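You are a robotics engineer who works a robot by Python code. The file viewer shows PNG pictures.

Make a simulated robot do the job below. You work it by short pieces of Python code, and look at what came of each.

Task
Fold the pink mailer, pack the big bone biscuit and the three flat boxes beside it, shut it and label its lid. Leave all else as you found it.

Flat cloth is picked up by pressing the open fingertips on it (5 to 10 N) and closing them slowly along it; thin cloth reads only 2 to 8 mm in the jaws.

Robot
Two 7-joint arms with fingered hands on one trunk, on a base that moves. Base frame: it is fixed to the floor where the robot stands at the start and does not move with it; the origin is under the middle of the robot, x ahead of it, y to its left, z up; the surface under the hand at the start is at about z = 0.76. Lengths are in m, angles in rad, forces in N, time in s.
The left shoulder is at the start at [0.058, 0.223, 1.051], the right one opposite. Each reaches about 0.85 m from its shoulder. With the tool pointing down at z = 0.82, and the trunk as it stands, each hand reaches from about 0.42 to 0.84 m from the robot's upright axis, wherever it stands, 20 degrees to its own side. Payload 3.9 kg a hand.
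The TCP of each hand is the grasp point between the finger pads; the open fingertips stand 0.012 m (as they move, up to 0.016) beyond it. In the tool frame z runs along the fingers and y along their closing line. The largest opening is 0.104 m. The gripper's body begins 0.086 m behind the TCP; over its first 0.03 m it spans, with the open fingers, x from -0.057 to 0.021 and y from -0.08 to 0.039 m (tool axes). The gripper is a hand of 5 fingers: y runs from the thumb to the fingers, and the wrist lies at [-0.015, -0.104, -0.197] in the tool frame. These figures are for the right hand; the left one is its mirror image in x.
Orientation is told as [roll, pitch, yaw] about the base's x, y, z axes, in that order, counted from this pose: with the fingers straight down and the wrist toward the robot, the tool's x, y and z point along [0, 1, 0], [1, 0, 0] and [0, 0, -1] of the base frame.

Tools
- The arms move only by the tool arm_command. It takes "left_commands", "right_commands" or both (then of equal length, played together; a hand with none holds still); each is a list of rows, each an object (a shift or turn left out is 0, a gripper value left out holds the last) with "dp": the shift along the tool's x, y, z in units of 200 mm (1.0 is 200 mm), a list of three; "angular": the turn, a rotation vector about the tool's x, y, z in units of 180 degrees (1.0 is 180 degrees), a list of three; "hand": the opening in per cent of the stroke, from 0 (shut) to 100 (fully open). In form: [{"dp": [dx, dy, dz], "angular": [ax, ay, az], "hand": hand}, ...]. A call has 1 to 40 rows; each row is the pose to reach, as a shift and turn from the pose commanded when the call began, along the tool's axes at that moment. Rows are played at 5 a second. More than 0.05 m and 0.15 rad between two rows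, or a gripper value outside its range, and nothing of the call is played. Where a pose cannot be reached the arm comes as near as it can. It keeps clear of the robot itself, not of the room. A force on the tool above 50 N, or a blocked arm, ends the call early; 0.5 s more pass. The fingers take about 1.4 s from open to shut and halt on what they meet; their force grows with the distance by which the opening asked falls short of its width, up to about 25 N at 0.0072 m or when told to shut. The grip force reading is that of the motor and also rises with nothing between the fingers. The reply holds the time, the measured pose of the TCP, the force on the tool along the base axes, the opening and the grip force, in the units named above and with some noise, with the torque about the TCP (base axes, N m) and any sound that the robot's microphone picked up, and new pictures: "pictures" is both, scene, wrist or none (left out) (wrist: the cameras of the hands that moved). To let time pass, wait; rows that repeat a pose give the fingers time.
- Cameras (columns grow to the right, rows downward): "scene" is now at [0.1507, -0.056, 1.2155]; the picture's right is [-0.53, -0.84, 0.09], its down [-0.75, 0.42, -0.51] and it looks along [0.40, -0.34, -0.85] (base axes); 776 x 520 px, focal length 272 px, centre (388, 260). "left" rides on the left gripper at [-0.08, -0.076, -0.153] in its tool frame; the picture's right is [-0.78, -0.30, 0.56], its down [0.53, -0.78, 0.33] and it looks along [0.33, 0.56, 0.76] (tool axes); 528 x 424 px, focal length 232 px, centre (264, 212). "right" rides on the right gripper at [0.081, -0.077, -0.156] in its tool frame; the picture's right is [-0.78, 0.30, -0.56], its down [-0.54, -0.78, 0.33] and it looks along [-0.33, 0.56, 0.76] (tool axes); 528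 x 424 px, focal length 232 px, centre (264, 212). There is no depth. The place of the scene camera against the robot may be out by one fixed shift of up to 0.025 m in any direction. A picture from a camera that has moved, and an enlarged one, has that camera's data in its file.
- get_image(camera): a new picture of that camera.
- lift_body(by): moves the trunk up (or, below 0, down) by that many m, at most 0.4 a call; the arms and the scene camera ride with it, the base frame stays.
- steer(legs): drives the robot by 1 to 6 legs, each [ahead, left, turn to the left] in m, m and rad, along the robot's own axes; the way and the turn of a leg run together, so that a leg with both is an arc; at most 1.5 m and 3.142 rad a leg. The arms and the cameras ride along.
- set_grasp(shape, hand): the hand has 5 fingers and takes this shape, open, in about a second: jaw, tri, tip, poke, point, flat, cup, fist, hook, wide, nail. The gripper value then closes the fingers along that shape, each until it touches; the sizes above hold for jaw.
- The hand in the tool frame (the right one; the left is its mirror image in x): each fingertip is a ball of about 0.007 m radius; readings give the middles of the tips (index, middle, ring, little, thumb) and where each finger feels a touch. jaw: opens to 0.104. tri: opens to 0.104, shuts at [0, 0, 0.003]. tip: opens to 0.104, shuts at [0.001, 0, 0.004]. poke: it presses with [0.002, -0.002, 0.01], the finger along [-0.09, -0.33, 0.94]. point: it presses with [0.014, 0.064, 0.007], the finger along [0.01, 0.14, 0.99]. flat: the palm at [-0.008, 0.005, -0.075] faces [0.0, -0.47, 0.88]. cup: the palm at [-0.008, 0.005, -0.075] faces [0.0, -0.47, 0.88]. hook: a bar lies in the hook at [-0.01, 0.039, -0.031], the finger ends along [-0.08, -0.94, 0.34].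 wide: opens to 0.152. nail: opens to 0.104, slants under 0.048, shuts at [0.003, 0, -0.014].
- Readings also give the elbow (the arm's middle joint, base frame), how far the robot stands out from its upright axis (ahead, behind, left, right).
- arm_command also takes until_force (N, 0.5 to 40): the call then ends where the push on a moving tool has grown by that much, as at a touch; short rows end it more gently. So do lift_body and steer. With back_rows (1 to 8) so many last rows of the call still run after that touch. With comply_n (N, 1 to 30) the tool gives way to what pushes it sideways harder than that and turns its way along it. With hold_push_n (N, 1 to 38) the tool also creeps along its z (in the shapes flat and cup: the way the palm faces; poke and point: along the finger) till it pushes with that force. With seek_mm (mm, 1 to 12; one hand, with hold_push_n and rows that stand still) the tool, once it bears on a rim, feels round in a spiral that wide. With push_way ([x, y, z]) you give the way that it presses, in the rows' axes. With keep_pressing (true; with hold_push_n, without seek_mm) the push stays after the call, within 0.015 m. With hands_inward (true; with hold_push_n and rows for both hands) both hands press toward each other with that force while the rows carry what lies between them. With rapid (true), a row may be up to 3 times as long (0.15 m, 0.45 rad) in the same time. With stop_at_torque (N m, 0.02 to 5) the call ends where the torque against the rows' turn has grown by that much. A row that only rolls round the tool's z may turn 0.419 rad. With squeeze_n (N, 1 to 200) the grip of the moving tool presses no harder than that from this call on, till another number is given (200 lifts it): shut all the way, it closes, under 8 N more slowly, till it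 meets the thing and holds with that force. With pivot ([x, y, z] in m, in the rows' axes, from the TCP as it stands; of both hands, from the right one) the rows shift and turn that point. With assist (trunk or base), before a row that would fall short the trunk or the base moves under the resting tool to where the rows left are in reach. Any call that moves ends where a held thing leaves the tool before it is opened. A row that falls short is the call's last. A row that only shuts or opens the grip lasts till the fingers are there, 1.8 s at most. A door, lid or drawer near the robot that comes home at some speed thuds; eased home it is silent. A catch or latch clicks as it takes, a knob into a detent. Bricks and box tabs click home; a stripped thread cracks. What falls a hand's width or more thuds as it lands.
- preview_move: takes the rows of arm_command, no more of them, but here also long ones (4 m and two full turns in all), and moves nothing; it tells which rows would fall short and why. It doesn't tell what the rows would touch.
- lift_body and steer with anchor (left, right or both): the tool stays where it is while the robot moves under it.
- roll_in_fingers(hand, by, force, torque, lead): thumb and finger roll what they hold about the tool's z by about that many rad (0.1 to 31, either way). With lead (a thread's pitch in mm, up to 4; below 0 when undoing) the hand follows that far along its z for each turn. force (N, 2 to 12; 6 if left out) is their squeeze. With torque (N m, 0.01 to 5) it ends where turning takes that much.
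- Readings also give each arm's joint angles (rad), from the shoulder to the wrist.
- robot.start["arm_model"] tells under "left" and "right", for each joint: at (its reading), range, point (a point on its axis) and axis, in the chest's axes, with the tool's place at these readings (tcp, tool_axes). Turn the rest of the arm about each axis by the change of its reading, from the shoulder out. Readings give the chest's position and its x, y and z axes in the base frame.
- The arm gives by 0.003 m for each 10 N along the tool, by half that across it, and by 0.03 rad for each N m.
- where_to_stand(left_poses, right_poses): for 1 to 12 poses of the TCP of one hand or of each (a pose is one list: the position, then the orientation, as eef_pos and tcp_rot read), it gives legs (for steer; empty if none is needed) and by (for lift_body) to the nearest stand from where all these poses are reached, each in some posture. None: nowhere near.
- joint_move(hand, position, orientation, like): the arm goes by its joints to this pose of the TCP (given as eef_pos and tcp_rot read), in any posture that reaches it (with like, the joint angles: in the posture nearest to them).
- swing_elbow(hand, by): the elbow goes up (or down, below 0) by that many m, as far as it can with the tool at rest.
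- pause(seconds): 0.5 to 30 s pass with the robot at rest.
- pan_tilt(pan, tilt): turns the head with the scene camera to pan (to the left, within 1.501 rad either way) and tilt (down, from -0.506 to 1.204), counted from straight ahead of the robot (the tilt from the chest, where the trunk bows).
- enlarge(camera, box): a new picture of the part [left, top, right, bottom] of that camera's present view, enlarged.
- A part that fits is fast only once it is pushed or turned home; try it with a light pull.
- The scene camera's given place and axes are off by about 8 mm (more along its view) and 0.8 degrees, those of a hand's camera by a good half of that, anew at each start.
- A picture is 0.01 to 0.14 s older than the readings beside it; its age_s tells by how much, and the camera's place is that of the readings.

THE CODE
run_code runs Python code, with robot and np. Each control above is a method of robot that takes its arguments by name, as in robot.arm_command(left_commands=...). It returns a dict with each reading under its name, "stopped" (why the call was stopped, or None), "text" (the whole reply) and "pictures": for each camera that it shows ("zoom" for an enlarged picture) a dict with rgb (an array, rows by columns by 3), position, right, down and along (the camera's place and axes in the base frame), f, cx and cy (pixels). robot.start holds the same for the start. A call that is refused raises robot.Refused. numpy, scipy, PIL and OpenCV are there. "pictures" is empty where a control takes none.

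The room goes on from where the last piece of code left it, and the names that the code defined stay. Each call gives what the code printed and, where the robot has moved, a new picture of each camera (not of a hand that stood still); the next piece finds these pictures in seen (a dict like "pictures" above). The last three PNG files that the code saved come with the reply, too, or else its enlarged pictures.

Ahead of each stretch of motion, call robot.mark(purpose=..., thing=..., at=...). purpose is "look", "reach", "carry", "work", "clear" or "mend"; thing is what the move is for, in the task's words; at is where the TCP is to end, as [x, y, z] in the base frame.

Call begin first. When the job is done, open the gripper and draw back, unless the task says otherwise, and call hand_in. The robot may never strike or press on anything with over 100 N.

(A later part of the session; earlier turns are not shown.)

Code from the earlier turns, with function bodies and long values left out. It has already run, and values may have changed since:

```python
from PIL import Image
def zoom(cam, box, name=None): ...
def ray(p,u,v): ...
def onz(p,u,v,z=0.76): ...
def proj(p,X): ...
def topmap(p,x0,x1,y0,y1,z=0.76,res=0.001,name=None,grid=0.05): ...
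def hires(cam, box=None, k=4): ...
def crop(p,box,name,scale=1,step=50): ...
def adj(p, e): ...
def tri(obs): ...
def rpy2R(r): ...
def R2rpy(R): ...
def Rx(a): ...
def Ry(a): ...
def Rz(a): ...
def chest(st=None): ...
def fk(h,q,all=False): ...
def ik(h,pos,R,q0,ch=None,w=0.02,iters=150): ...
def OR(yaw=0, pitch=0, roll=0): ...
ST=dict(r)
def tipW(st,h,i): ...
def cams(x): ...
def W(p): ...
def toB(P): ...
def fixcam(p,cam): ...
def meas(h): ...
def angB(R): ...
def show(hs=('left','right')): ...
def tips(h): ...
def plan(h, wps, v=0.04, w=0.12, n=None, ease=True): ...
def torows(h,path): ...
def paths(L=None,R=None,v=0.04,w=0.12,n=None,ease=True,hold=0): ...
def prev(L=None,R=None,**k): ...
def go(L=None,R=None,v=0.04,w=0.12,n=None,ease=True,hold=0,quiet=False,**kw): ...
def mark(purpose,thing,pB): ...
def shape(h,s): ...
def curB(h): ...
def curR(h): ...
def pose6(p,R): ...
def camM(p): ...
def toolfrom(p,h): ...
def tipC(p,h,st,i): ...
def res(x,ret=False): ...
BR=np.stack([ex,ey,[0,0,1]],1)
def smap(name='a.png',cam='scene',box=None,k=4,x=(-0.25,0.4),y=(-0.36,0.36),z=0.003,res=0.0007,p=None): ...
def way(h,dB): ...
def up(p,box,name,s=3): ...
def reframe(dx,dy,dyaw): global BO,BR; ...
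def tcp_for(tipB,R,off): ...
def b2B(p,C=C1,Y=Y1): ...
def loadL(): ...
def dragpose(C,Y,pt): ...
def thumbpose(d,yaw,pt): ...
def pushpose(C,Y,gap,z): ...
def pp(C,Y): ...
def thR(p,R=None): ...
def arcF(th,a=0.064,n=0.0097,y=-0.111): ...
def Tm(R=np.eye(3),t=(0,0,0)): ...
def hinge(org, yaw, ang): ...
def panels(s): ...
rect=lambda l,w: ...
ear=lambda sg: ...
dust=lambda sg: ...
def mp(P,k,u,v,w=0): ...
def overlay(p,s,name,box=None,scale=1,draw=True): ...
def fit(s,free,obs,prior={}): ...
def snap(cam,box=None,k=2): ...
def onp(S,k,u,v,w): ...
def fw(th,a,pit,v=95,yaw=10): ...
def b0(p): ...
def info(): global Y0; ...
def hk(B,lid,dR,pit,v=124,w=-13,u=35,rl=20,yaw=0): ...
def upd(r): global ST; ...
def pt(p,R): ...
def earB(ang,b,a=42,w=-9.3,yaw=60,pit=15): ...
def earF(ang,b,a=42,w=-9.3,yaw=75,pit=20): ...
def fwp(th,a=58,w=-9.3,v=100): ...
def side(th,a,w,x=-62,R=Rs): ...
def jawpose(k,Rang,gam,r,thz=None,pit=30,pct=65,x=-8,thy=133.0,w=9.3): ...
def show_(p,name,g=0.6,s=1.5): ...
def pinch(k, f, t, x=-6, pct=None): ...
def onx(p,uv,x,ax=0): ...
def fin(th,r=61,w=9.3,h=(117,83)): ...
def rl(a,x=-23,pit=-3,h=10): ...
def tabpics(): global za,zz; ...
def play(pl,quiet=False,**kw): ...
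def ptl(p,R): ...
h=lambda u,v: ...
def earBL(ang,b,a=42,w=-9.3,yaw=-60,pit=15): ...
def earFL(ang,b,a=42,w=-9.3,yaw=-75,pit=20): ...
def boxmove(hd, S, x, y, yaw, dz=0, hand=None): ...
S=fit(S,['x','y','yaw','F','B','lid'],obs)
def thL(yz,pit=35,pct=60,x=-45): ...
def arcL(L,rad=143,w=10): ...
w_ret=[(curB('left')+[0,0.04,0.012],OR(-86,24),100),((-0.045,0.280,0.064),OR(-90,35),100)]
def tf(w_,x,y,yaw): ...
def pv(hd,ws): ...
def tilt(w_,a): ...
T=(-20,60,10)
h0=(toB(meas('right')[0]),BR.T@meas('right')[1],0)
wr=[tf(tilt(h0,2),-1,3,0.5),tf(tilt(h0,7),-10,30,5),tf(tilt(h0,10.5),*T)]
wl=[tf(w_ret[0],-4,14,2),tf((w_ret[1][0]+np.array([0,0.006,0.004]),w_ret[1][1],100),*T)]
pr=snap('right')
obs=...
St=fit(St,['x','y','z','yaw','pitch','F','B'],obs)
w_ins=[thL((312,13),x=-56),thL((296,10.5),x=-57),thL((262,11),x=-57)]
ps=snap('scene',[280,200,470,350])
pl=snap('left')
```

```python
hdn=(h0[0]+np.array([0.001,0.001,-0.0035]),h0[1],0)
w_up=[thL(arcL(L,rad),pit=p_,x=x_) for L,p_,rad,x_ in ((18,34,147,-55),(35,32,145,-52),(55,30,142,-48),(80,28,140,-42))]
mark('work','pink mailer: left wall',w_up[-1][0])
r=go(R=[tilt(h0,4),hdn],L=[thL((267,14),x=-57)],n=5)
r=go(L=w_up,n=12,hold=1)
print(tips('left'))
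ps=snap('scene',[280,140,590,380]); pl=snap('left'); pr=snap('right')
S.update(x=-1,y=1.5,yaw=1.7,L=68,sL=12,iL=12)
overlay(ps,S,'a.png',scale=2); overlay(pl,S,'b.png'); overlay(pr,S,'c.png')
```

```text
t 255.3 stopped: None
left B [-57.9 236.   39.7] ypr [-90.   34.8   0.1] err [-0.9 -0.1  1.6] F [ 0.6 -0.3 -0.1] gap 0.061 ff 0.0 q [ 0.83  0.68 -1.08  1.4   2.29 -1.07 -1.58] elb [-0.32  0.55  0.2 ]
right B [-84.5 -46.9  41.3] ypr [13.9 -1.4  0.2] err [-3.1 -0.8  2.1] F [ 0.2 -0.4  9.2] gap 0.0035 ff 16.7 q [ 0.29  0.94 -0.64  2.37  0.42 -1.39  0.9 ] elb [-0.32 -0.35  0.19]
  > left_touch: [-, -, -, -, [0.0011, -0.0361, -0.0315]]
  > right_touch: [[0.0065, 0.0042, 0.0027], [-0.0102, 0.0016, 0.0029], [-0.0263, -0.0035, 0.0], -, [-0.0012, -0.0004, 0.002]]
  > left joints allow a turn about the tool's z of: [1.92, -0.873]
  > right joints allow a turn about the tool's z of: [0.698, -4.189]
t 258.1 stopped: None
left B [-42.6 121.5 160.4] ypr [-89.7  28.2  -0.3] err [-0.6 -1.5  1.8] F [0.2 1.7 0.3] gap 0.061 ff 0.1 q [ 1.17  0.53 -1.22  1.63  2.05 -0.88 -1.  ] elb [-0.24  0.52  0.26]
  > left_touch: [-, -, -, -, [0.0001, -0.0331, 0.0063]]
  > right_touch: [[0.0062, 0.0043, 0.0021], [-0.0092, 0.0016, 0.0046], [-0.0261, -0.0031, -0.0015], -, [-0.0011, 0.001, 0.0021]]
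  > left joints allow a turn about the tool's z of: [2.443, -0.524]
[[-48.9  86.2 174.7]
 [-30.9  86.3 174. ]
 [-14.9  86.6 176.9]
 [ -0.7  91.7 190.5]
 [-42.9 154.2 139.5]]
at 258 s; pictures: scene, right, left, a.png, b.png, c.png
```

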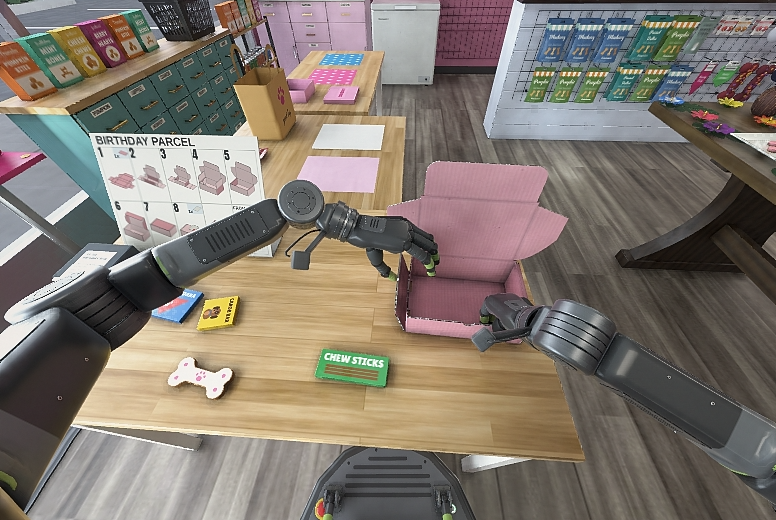

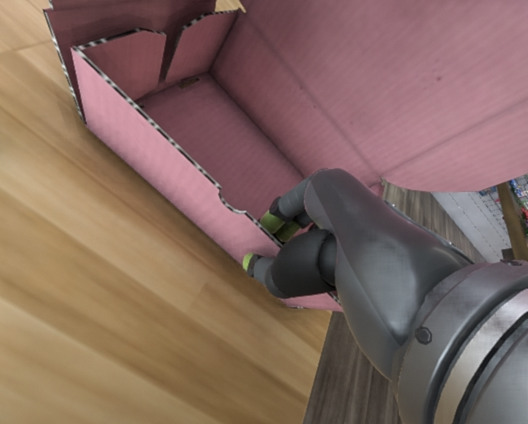

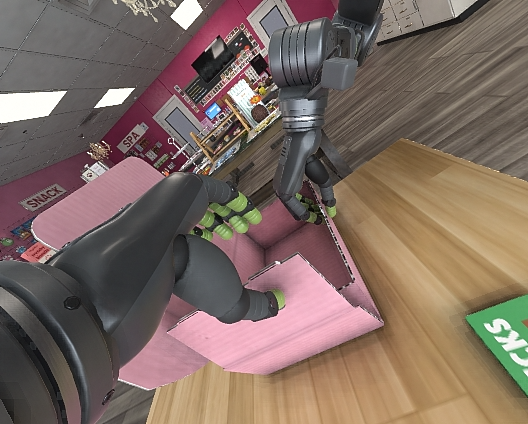

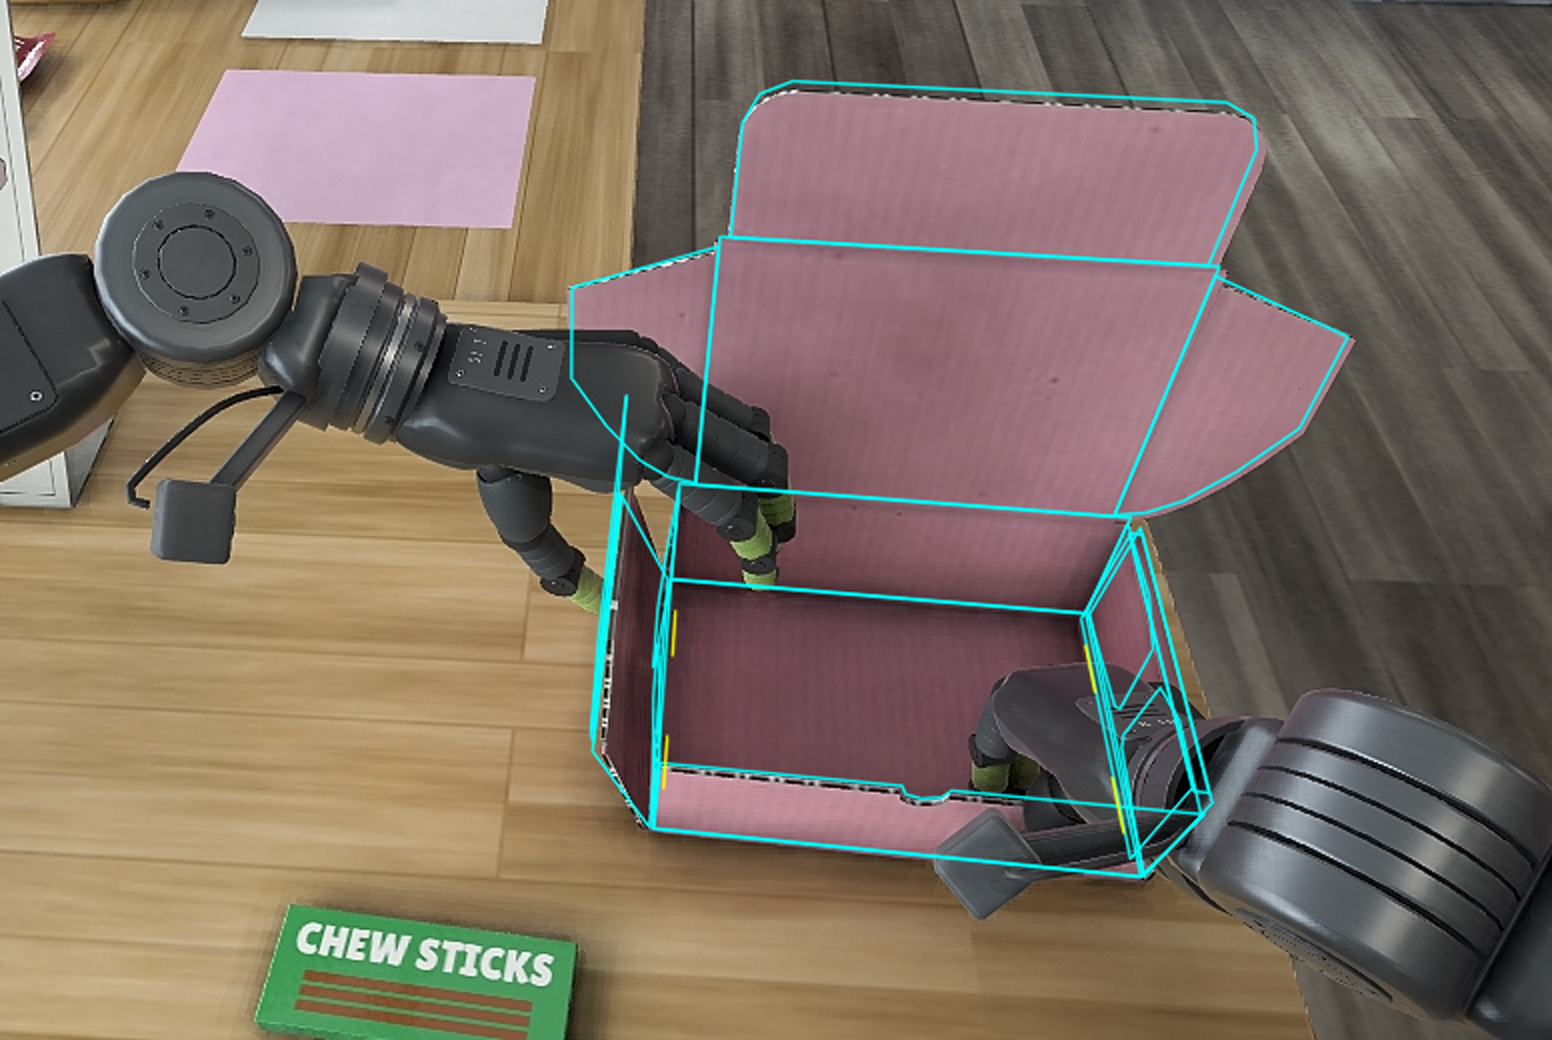

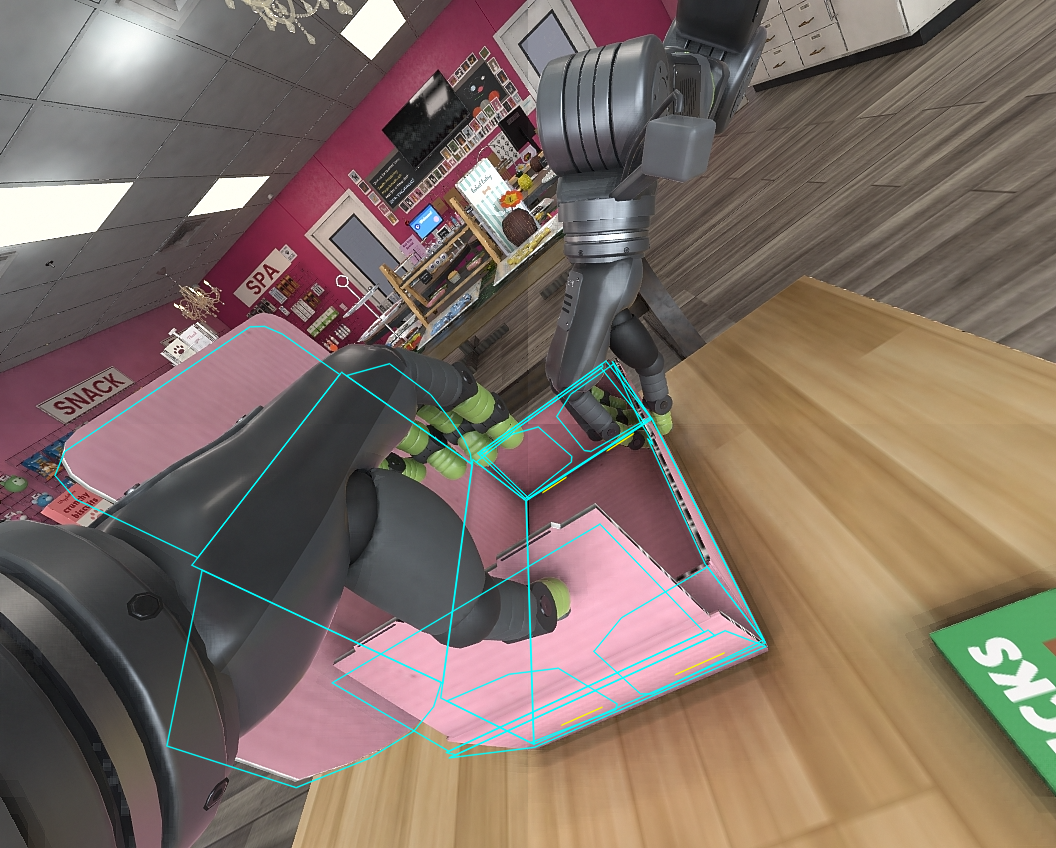

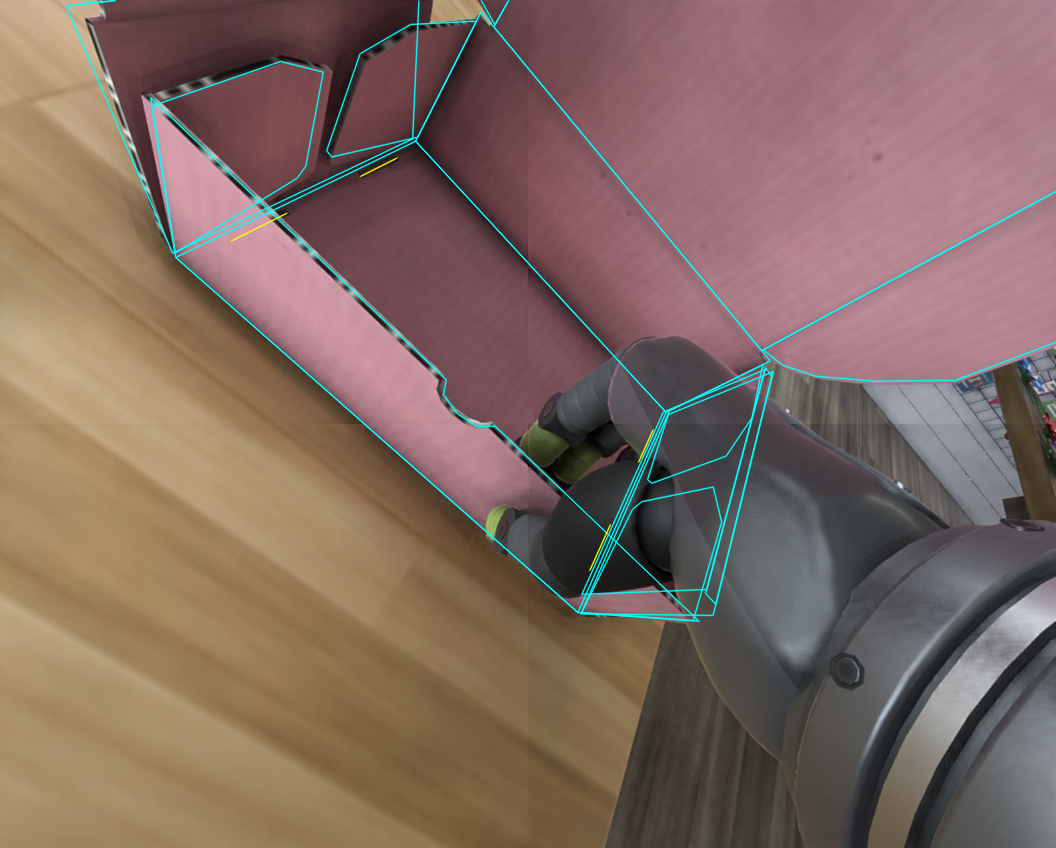

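```python
reframe(-0.002,0.0005,1.6); S.update(x=0,y=0,yaw=0)
tp=lambda L,g,r=56: tuple(1000*onp(dict(L=L,sL=g/2,iL=g/2),'iL',r,0,-10)[1:])
w1=[thL(tp(85,26),pit=28,x=-36),thL(tp(91,46),pit=28,x=-30)]
w2=[pinch('L',(95,182),(163,146),x=-22),pinch('L',(185,178),(255,139),x=-12),pinch('L',(226,140),(297,99),x=-8)]
mark('work','pink mailer: left wall',w1[-1][0])
r=go(L=w1,n=6,quiet=True)
print(tips('left')[4],np.array(ST['left_contact_force'])@BR)
mark('reach','pink mailer: left inner wall',w2[-1][0])
r=go(L=w2,n=11,hold=1)
print(tips('left'))
ps=snap('scene',[280,140,590,380]); pl=snap('left'); pr=snap('right')
S.update(L=55,sL=8,iL=8)
overlay(ps,S,'a.png',scale=2); overlay(pl,S,'b.png'); overlay(pr,S,'c.png')
```

```text
frame [ 0.2977 -0.5971  0.76  ] -26.81791379253099
[-29.9  84.2 134.4] [-0.5865  1.1602  1.1   ]
t 262.6 stopped: None
left B [ -8.2 264.4 123.6] ypr [-89.6  29.7  -0.1] err [-0.2  1.6  0.8] F [0.1 0.4 0.3] gap 0.0669 ff 0.0 q [ 1.06  0.72 -1.09  1.43  2.26 -1.13 -1.36] elb [-0.27  0.58  0.25]
  > right_touch: [[0.0062, 0.0036, 0.0032], [-0.0086, 0.0015, 0.0042], [-0.0258, -0.0029, -0.0006], -, [-0.0009, -0.0004, 0.0019]]
  > left joints allow a turn about the tool's z of: [2.094, -0.873]
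[[-14.2 228.  140.2]
 [  2.9 227.1 139.7]
 [ 20.2 229.8 142.4]
 [ 33.7 234.  154.2]
 [ -8.9 298.9 101.1]]
at 263 s; pictures: scene, left, a.png, b.png, c.png
```

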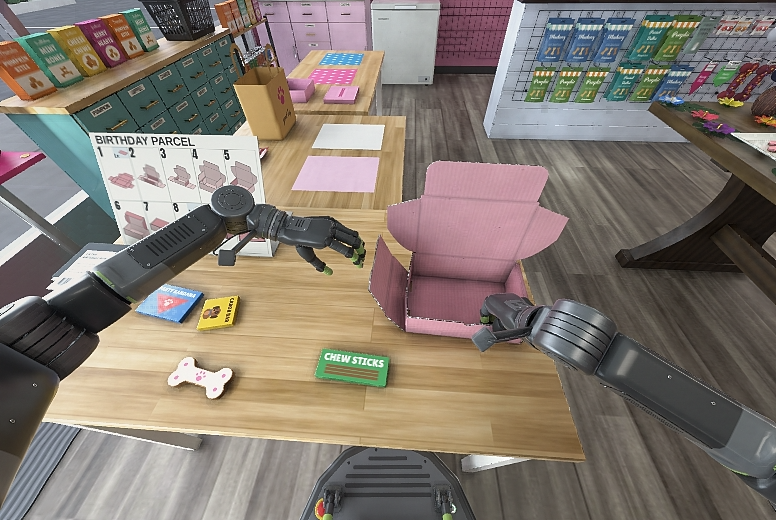

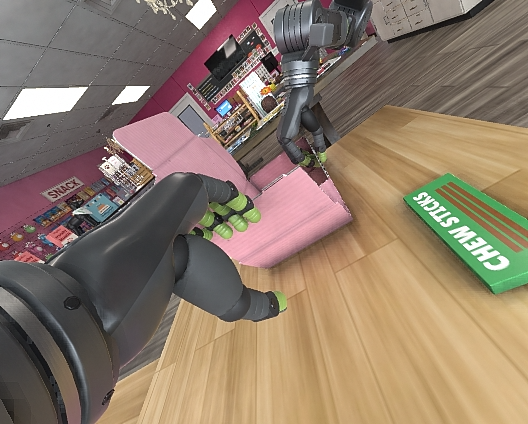

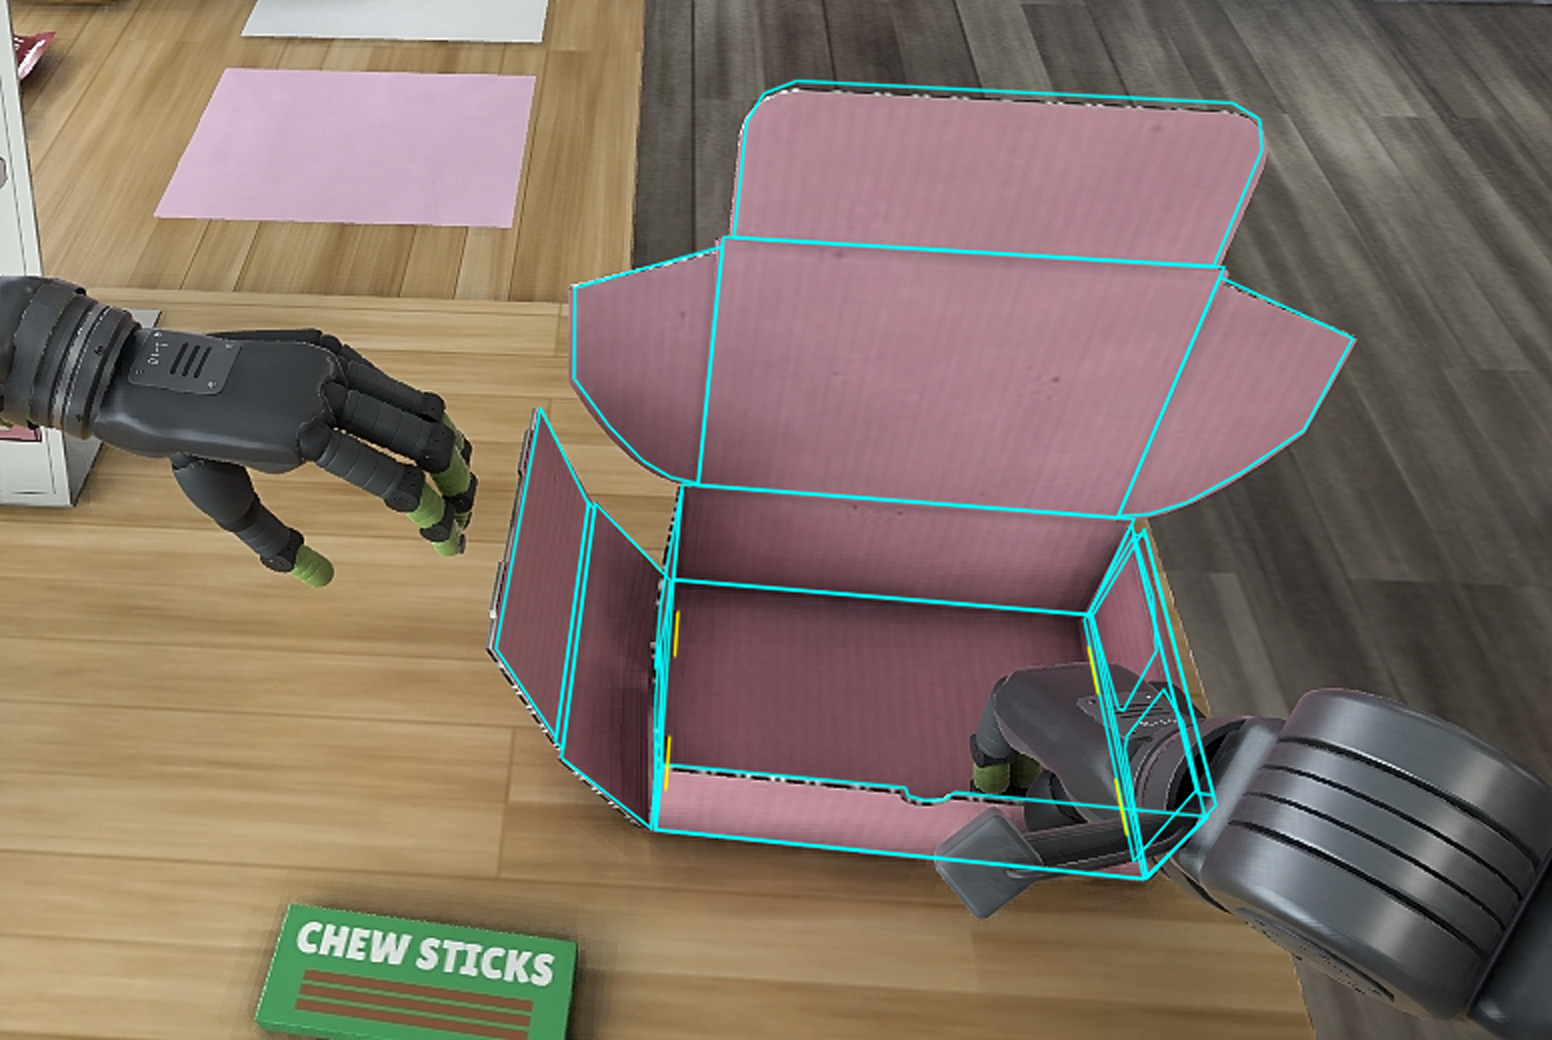

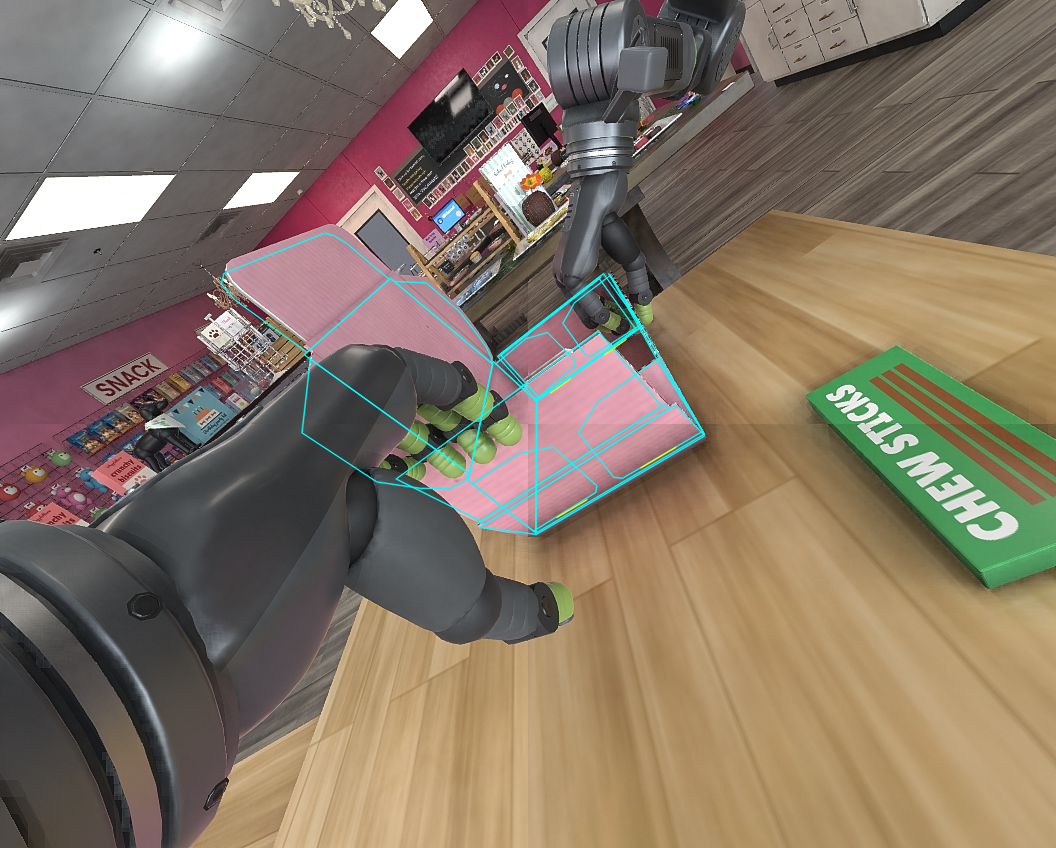

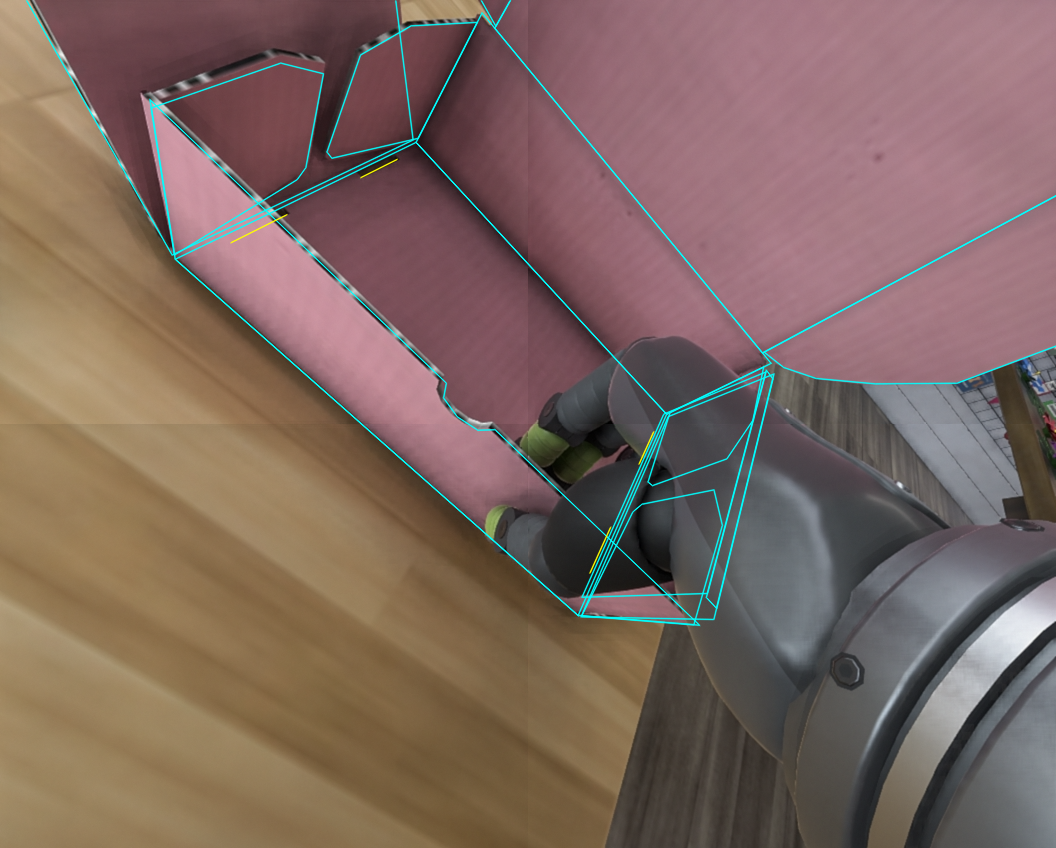

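```python
X=-22
w_push=[jawpose('L',R_,g,57,pit=30,x=x_,w=w_) for R_,g,x_,w_ in ((56,16,-10,14),(70,26,-13,9.3),(84,36,-16,9.3),(90,48,-19,9.3),(90,68,X,9.3),(90,88,X,9.3))]
w_roll=[pinch('L',fin(th,h=(115.5,82)),t,x=X) for th,t in [(72,(134,53)),(55,(133,50)),(45,(133,44)),(35,(133,36)),(25,(133,31)),(15,(133,28))]]
mark('work','pink mailer: left inner wall',w_roll[-1][0])
r=go(L=w_push+w_roll,n=26,hold=1)
print(tips('left'))
ps=snap('scene',[340,220,560,370]); pr=snap('right',[60,0,260,160])
S.update(L=90,sL=82,iL=82,eFL=89,eBL=89)
overlay(ps,S,'a.png',scale=2,draw=False); overlay(pr,S,'c.png',scale=2,draw=False)
```

```text
t 268.4 stopped: None
left B [-21.5 109.   34. ] ypr [-89.7   0.2   0. ] err [ 0.5 -2.4  2.3] F [1.  2.  2.3] gap 0.0276 ff 3.1 q [ 1.32  0.31 -1.59  1.44  1.69 -0.88 -0.7 ] elb [-0.18  0.46  0.28]
  > left_touch: [[-0.0063, 0.0113, 0.0048], -, [0.0275, 0.0119, 0.002], -, [-0.0004, -0.0134, 0.0016]]
  > right_touch: [[0.0077, 0.0039, 0.0023], [-0.01, 0.0002, 0.0036], -, -, [-0.0005, -0.001, 0.0022]]
  > left joints allow a turn about the tool's z of: [2.269, -3.491]
[[-27.3  91.   30.6]
 [-10.3  89.2  31.2]
 [  7.1  91.3  33.3]
 [ 21.8  89.3  45.7]
 [-20.9 127.3  32.8]]
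at 269 s; pictures: scene, left, a.png, c.png
```

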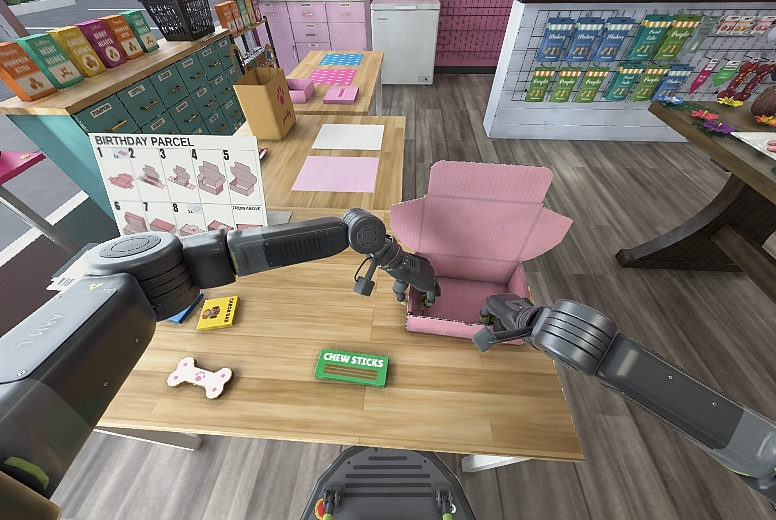

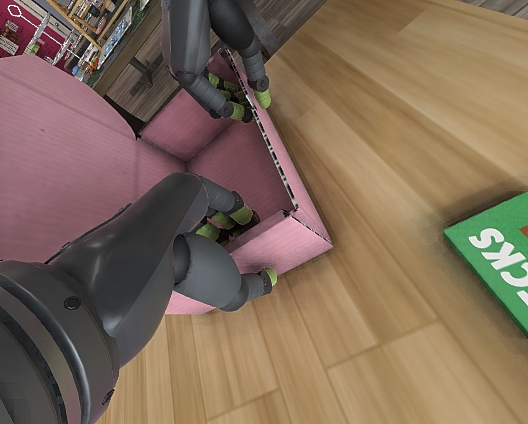

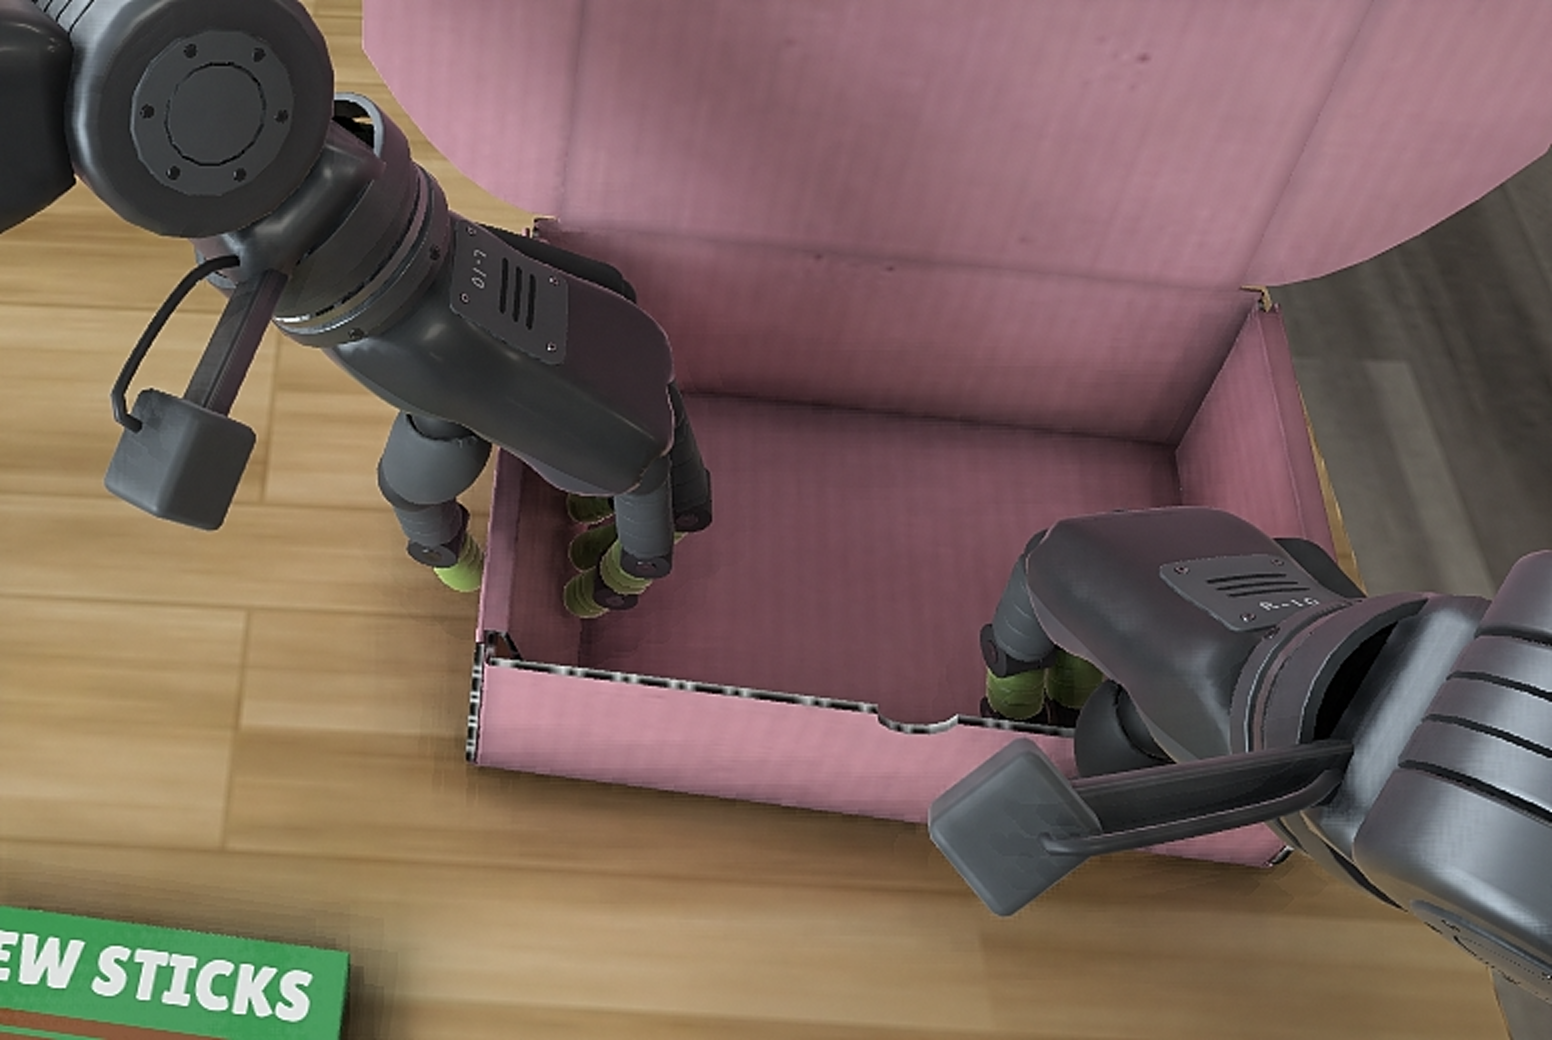

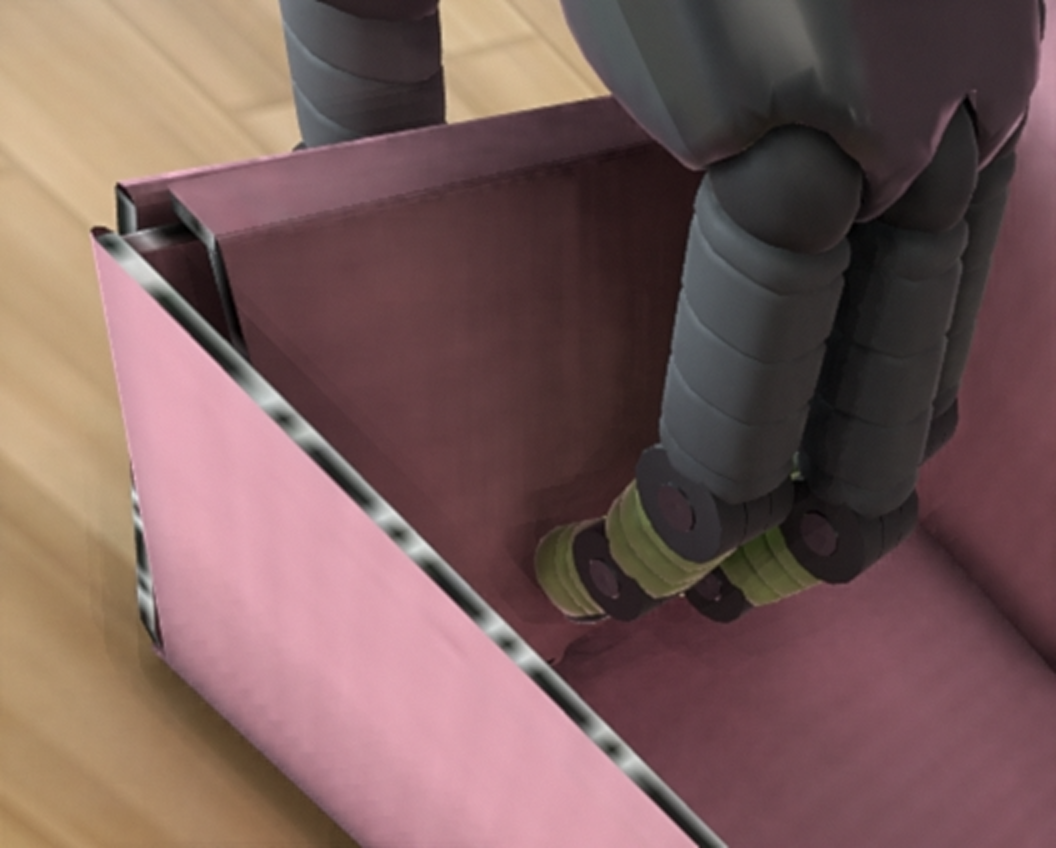

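```python
wp=[((-0.022,0.1150,0.028),OR(-90,1),17),((-0.022,0.1185,0.024),OR(-90,0),8)]
r=go(L=wp,n=5,hold=2,ease=False)
print(tips('left'))
ps=snap('scene',[395,280,455,340]); pr=snap('right',[60,0,260,160])
overlay(ps,S,'a.png',scale=2,draw=False); overlay(pr,S,'c.png',scale=2,draw=False)
```

```text
t 270.3 stopped: None
left B [-22.  118.   28.7] ypr [-90.    0.2   0.5] err [-0.  -0.5  4.7] F [-0.5  4.1  9. ] gap 0.0176 ff 24.7 q [ 1.3   0.32 -1.59  1.44  1.69 -0.88 -0.73] elb [-0.18  0.47  0.28]
  > left_mean force: [1.23, 3.35, 8.61]
  > left_touch: [[-0.0066, 0.0075, 0.0032], [0.0103, 0.0073, 0.002], [0.0277, 0.008, -0.0007], -, [-0.0013, -0.0047, 0.0004]]
  > right_mean force: [-1.88, -4.08, 7.85]
  > right_touch: [[0.0087, 0.0041, 0.0028], [-0.0096, -0.0002, 0.0035], -, -, [-0.0006, -0.001, 0.0013]]
  > left joints allow a turn about the tool's z of: [2.094, -3.491]
[[-28.1 105.5  26.6]
 [-11.7 105.4  26.3]
 [  4.8 104.7  29.9]
 [ 21.6 102.6  40.7]
 [-22.  127.7  27.5]]
at 270 s; pictures: scene, left, a.png, c.png
```

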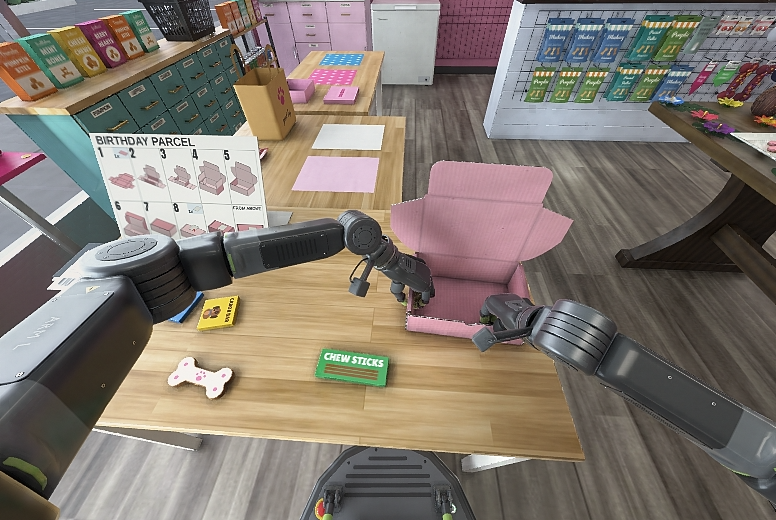

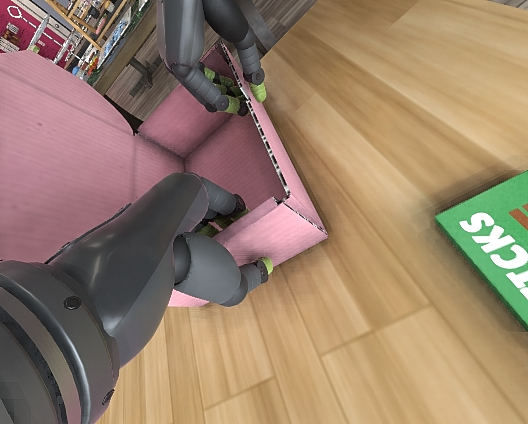

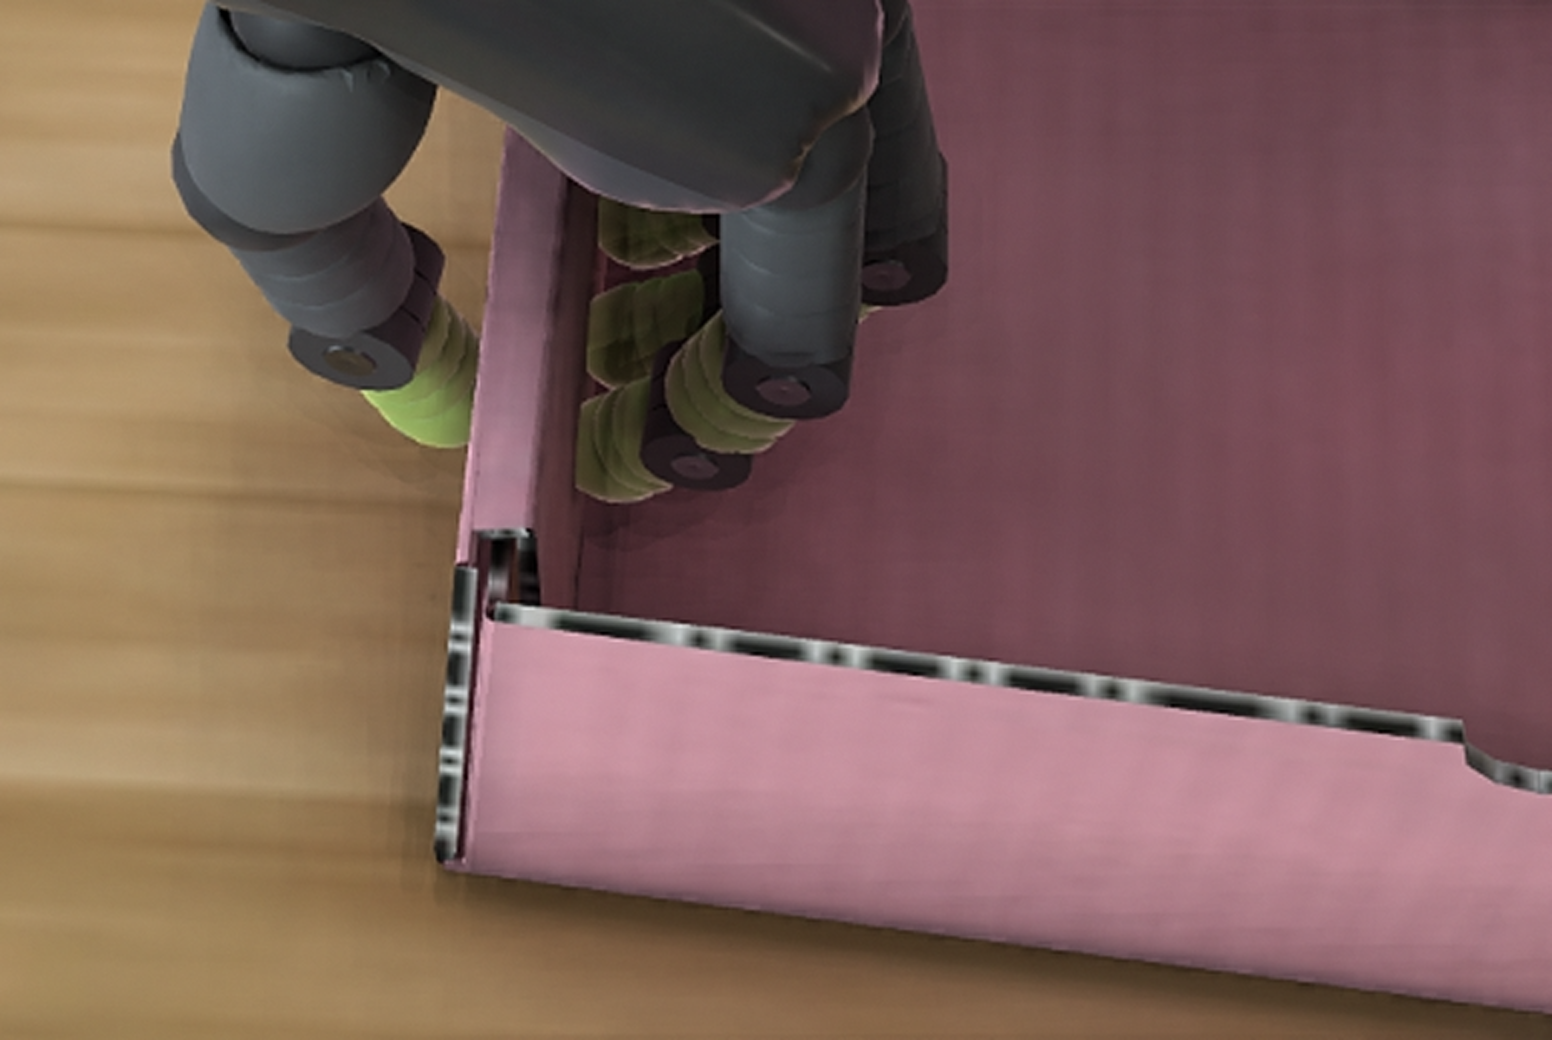

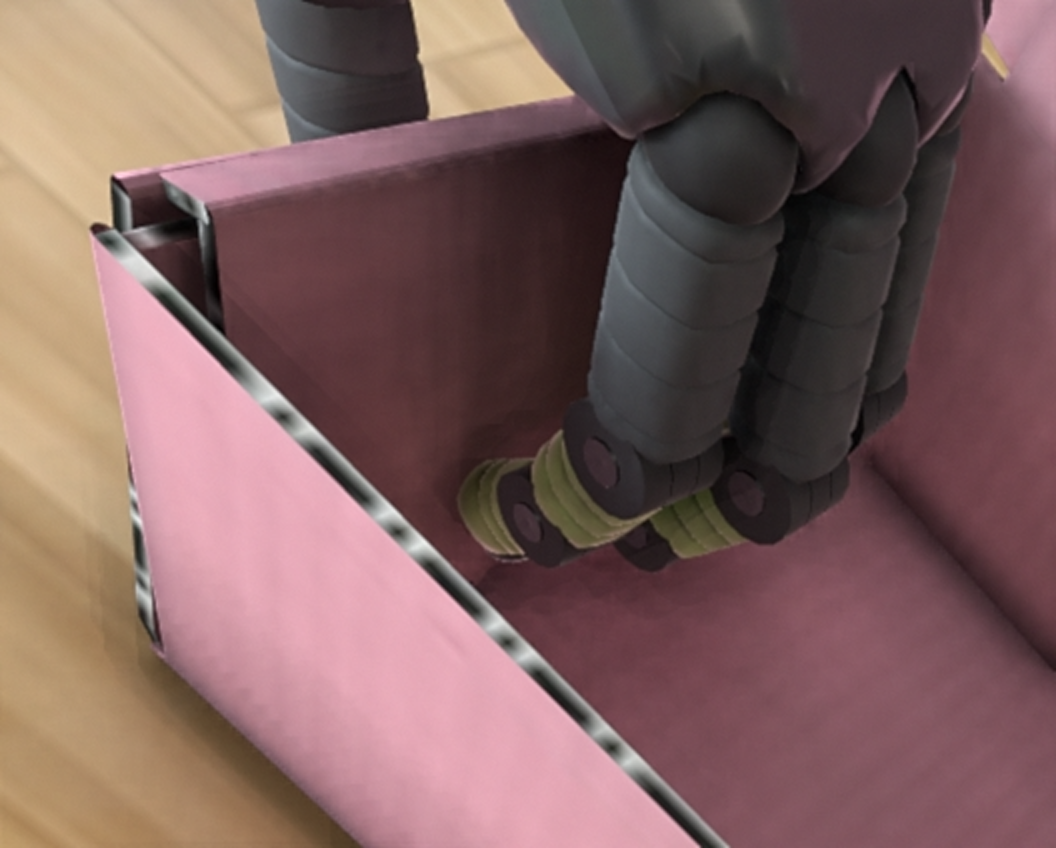

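```python
wp=[((-0.022,0.1195,0.0285),OR(-90,0),4),((-0.022,0.1200,0.0300),OR(-90,0),2)]
r=go(L=wp,n=3,hold=2,ease=False)
print(tips('left'))
ps=snap('scene',[395,280,455,340]); pr=snap('right',[60,0,260,160])
overlay(ps,S,'a.png',scale=2,draw=False); overlay(pr,S,'c.png',scale=2,draw=False)
```

```text
t 271.4 stopped: None
left B [-21.3 118.   30.5] ypr [-90.2  -0.1   0.1] err [ 0.7 -2.   0.5] F [0.5 2.3 1. ] gap 0.0113 ff 25.4 q [ 1.31  0.32 -1.59  1.44  1.69 -0.89 -0.73] elb [-0.18  0.47  0.28]
  > left_mean force: [0.92, 1.52, -0.18]
  > left_touch: [[-0.0059, 0.005, 0.0035], [0.0112, 0.0051, 0.0027], [0.0275, 0.006, -0.0013], [0.0427, 0.0067, -0.0125], [-0.0002, -0.0038, 0.0009]]
  > right_mean force: [-3.06, -2.91, 8.21]
  > right_touch: [[0.0061, 0.0027, 0.0032], [-0.0096, -0.0004, 0.003], -, -, [-0.0001, -0.0013, 0.0022]]
  > left joints allow a turn about the tool's z of: [2.269, -3.491]
[[-27.5 108.   27.3]
 [-10.6 106.4  27.1]
 [  5.9 107.1  31.3]
 [ 21.8 106.5  42. ]
 [-21.2 126.6  29.3]]
at 271 s; pictures: scene, left, a.png, c.png
```

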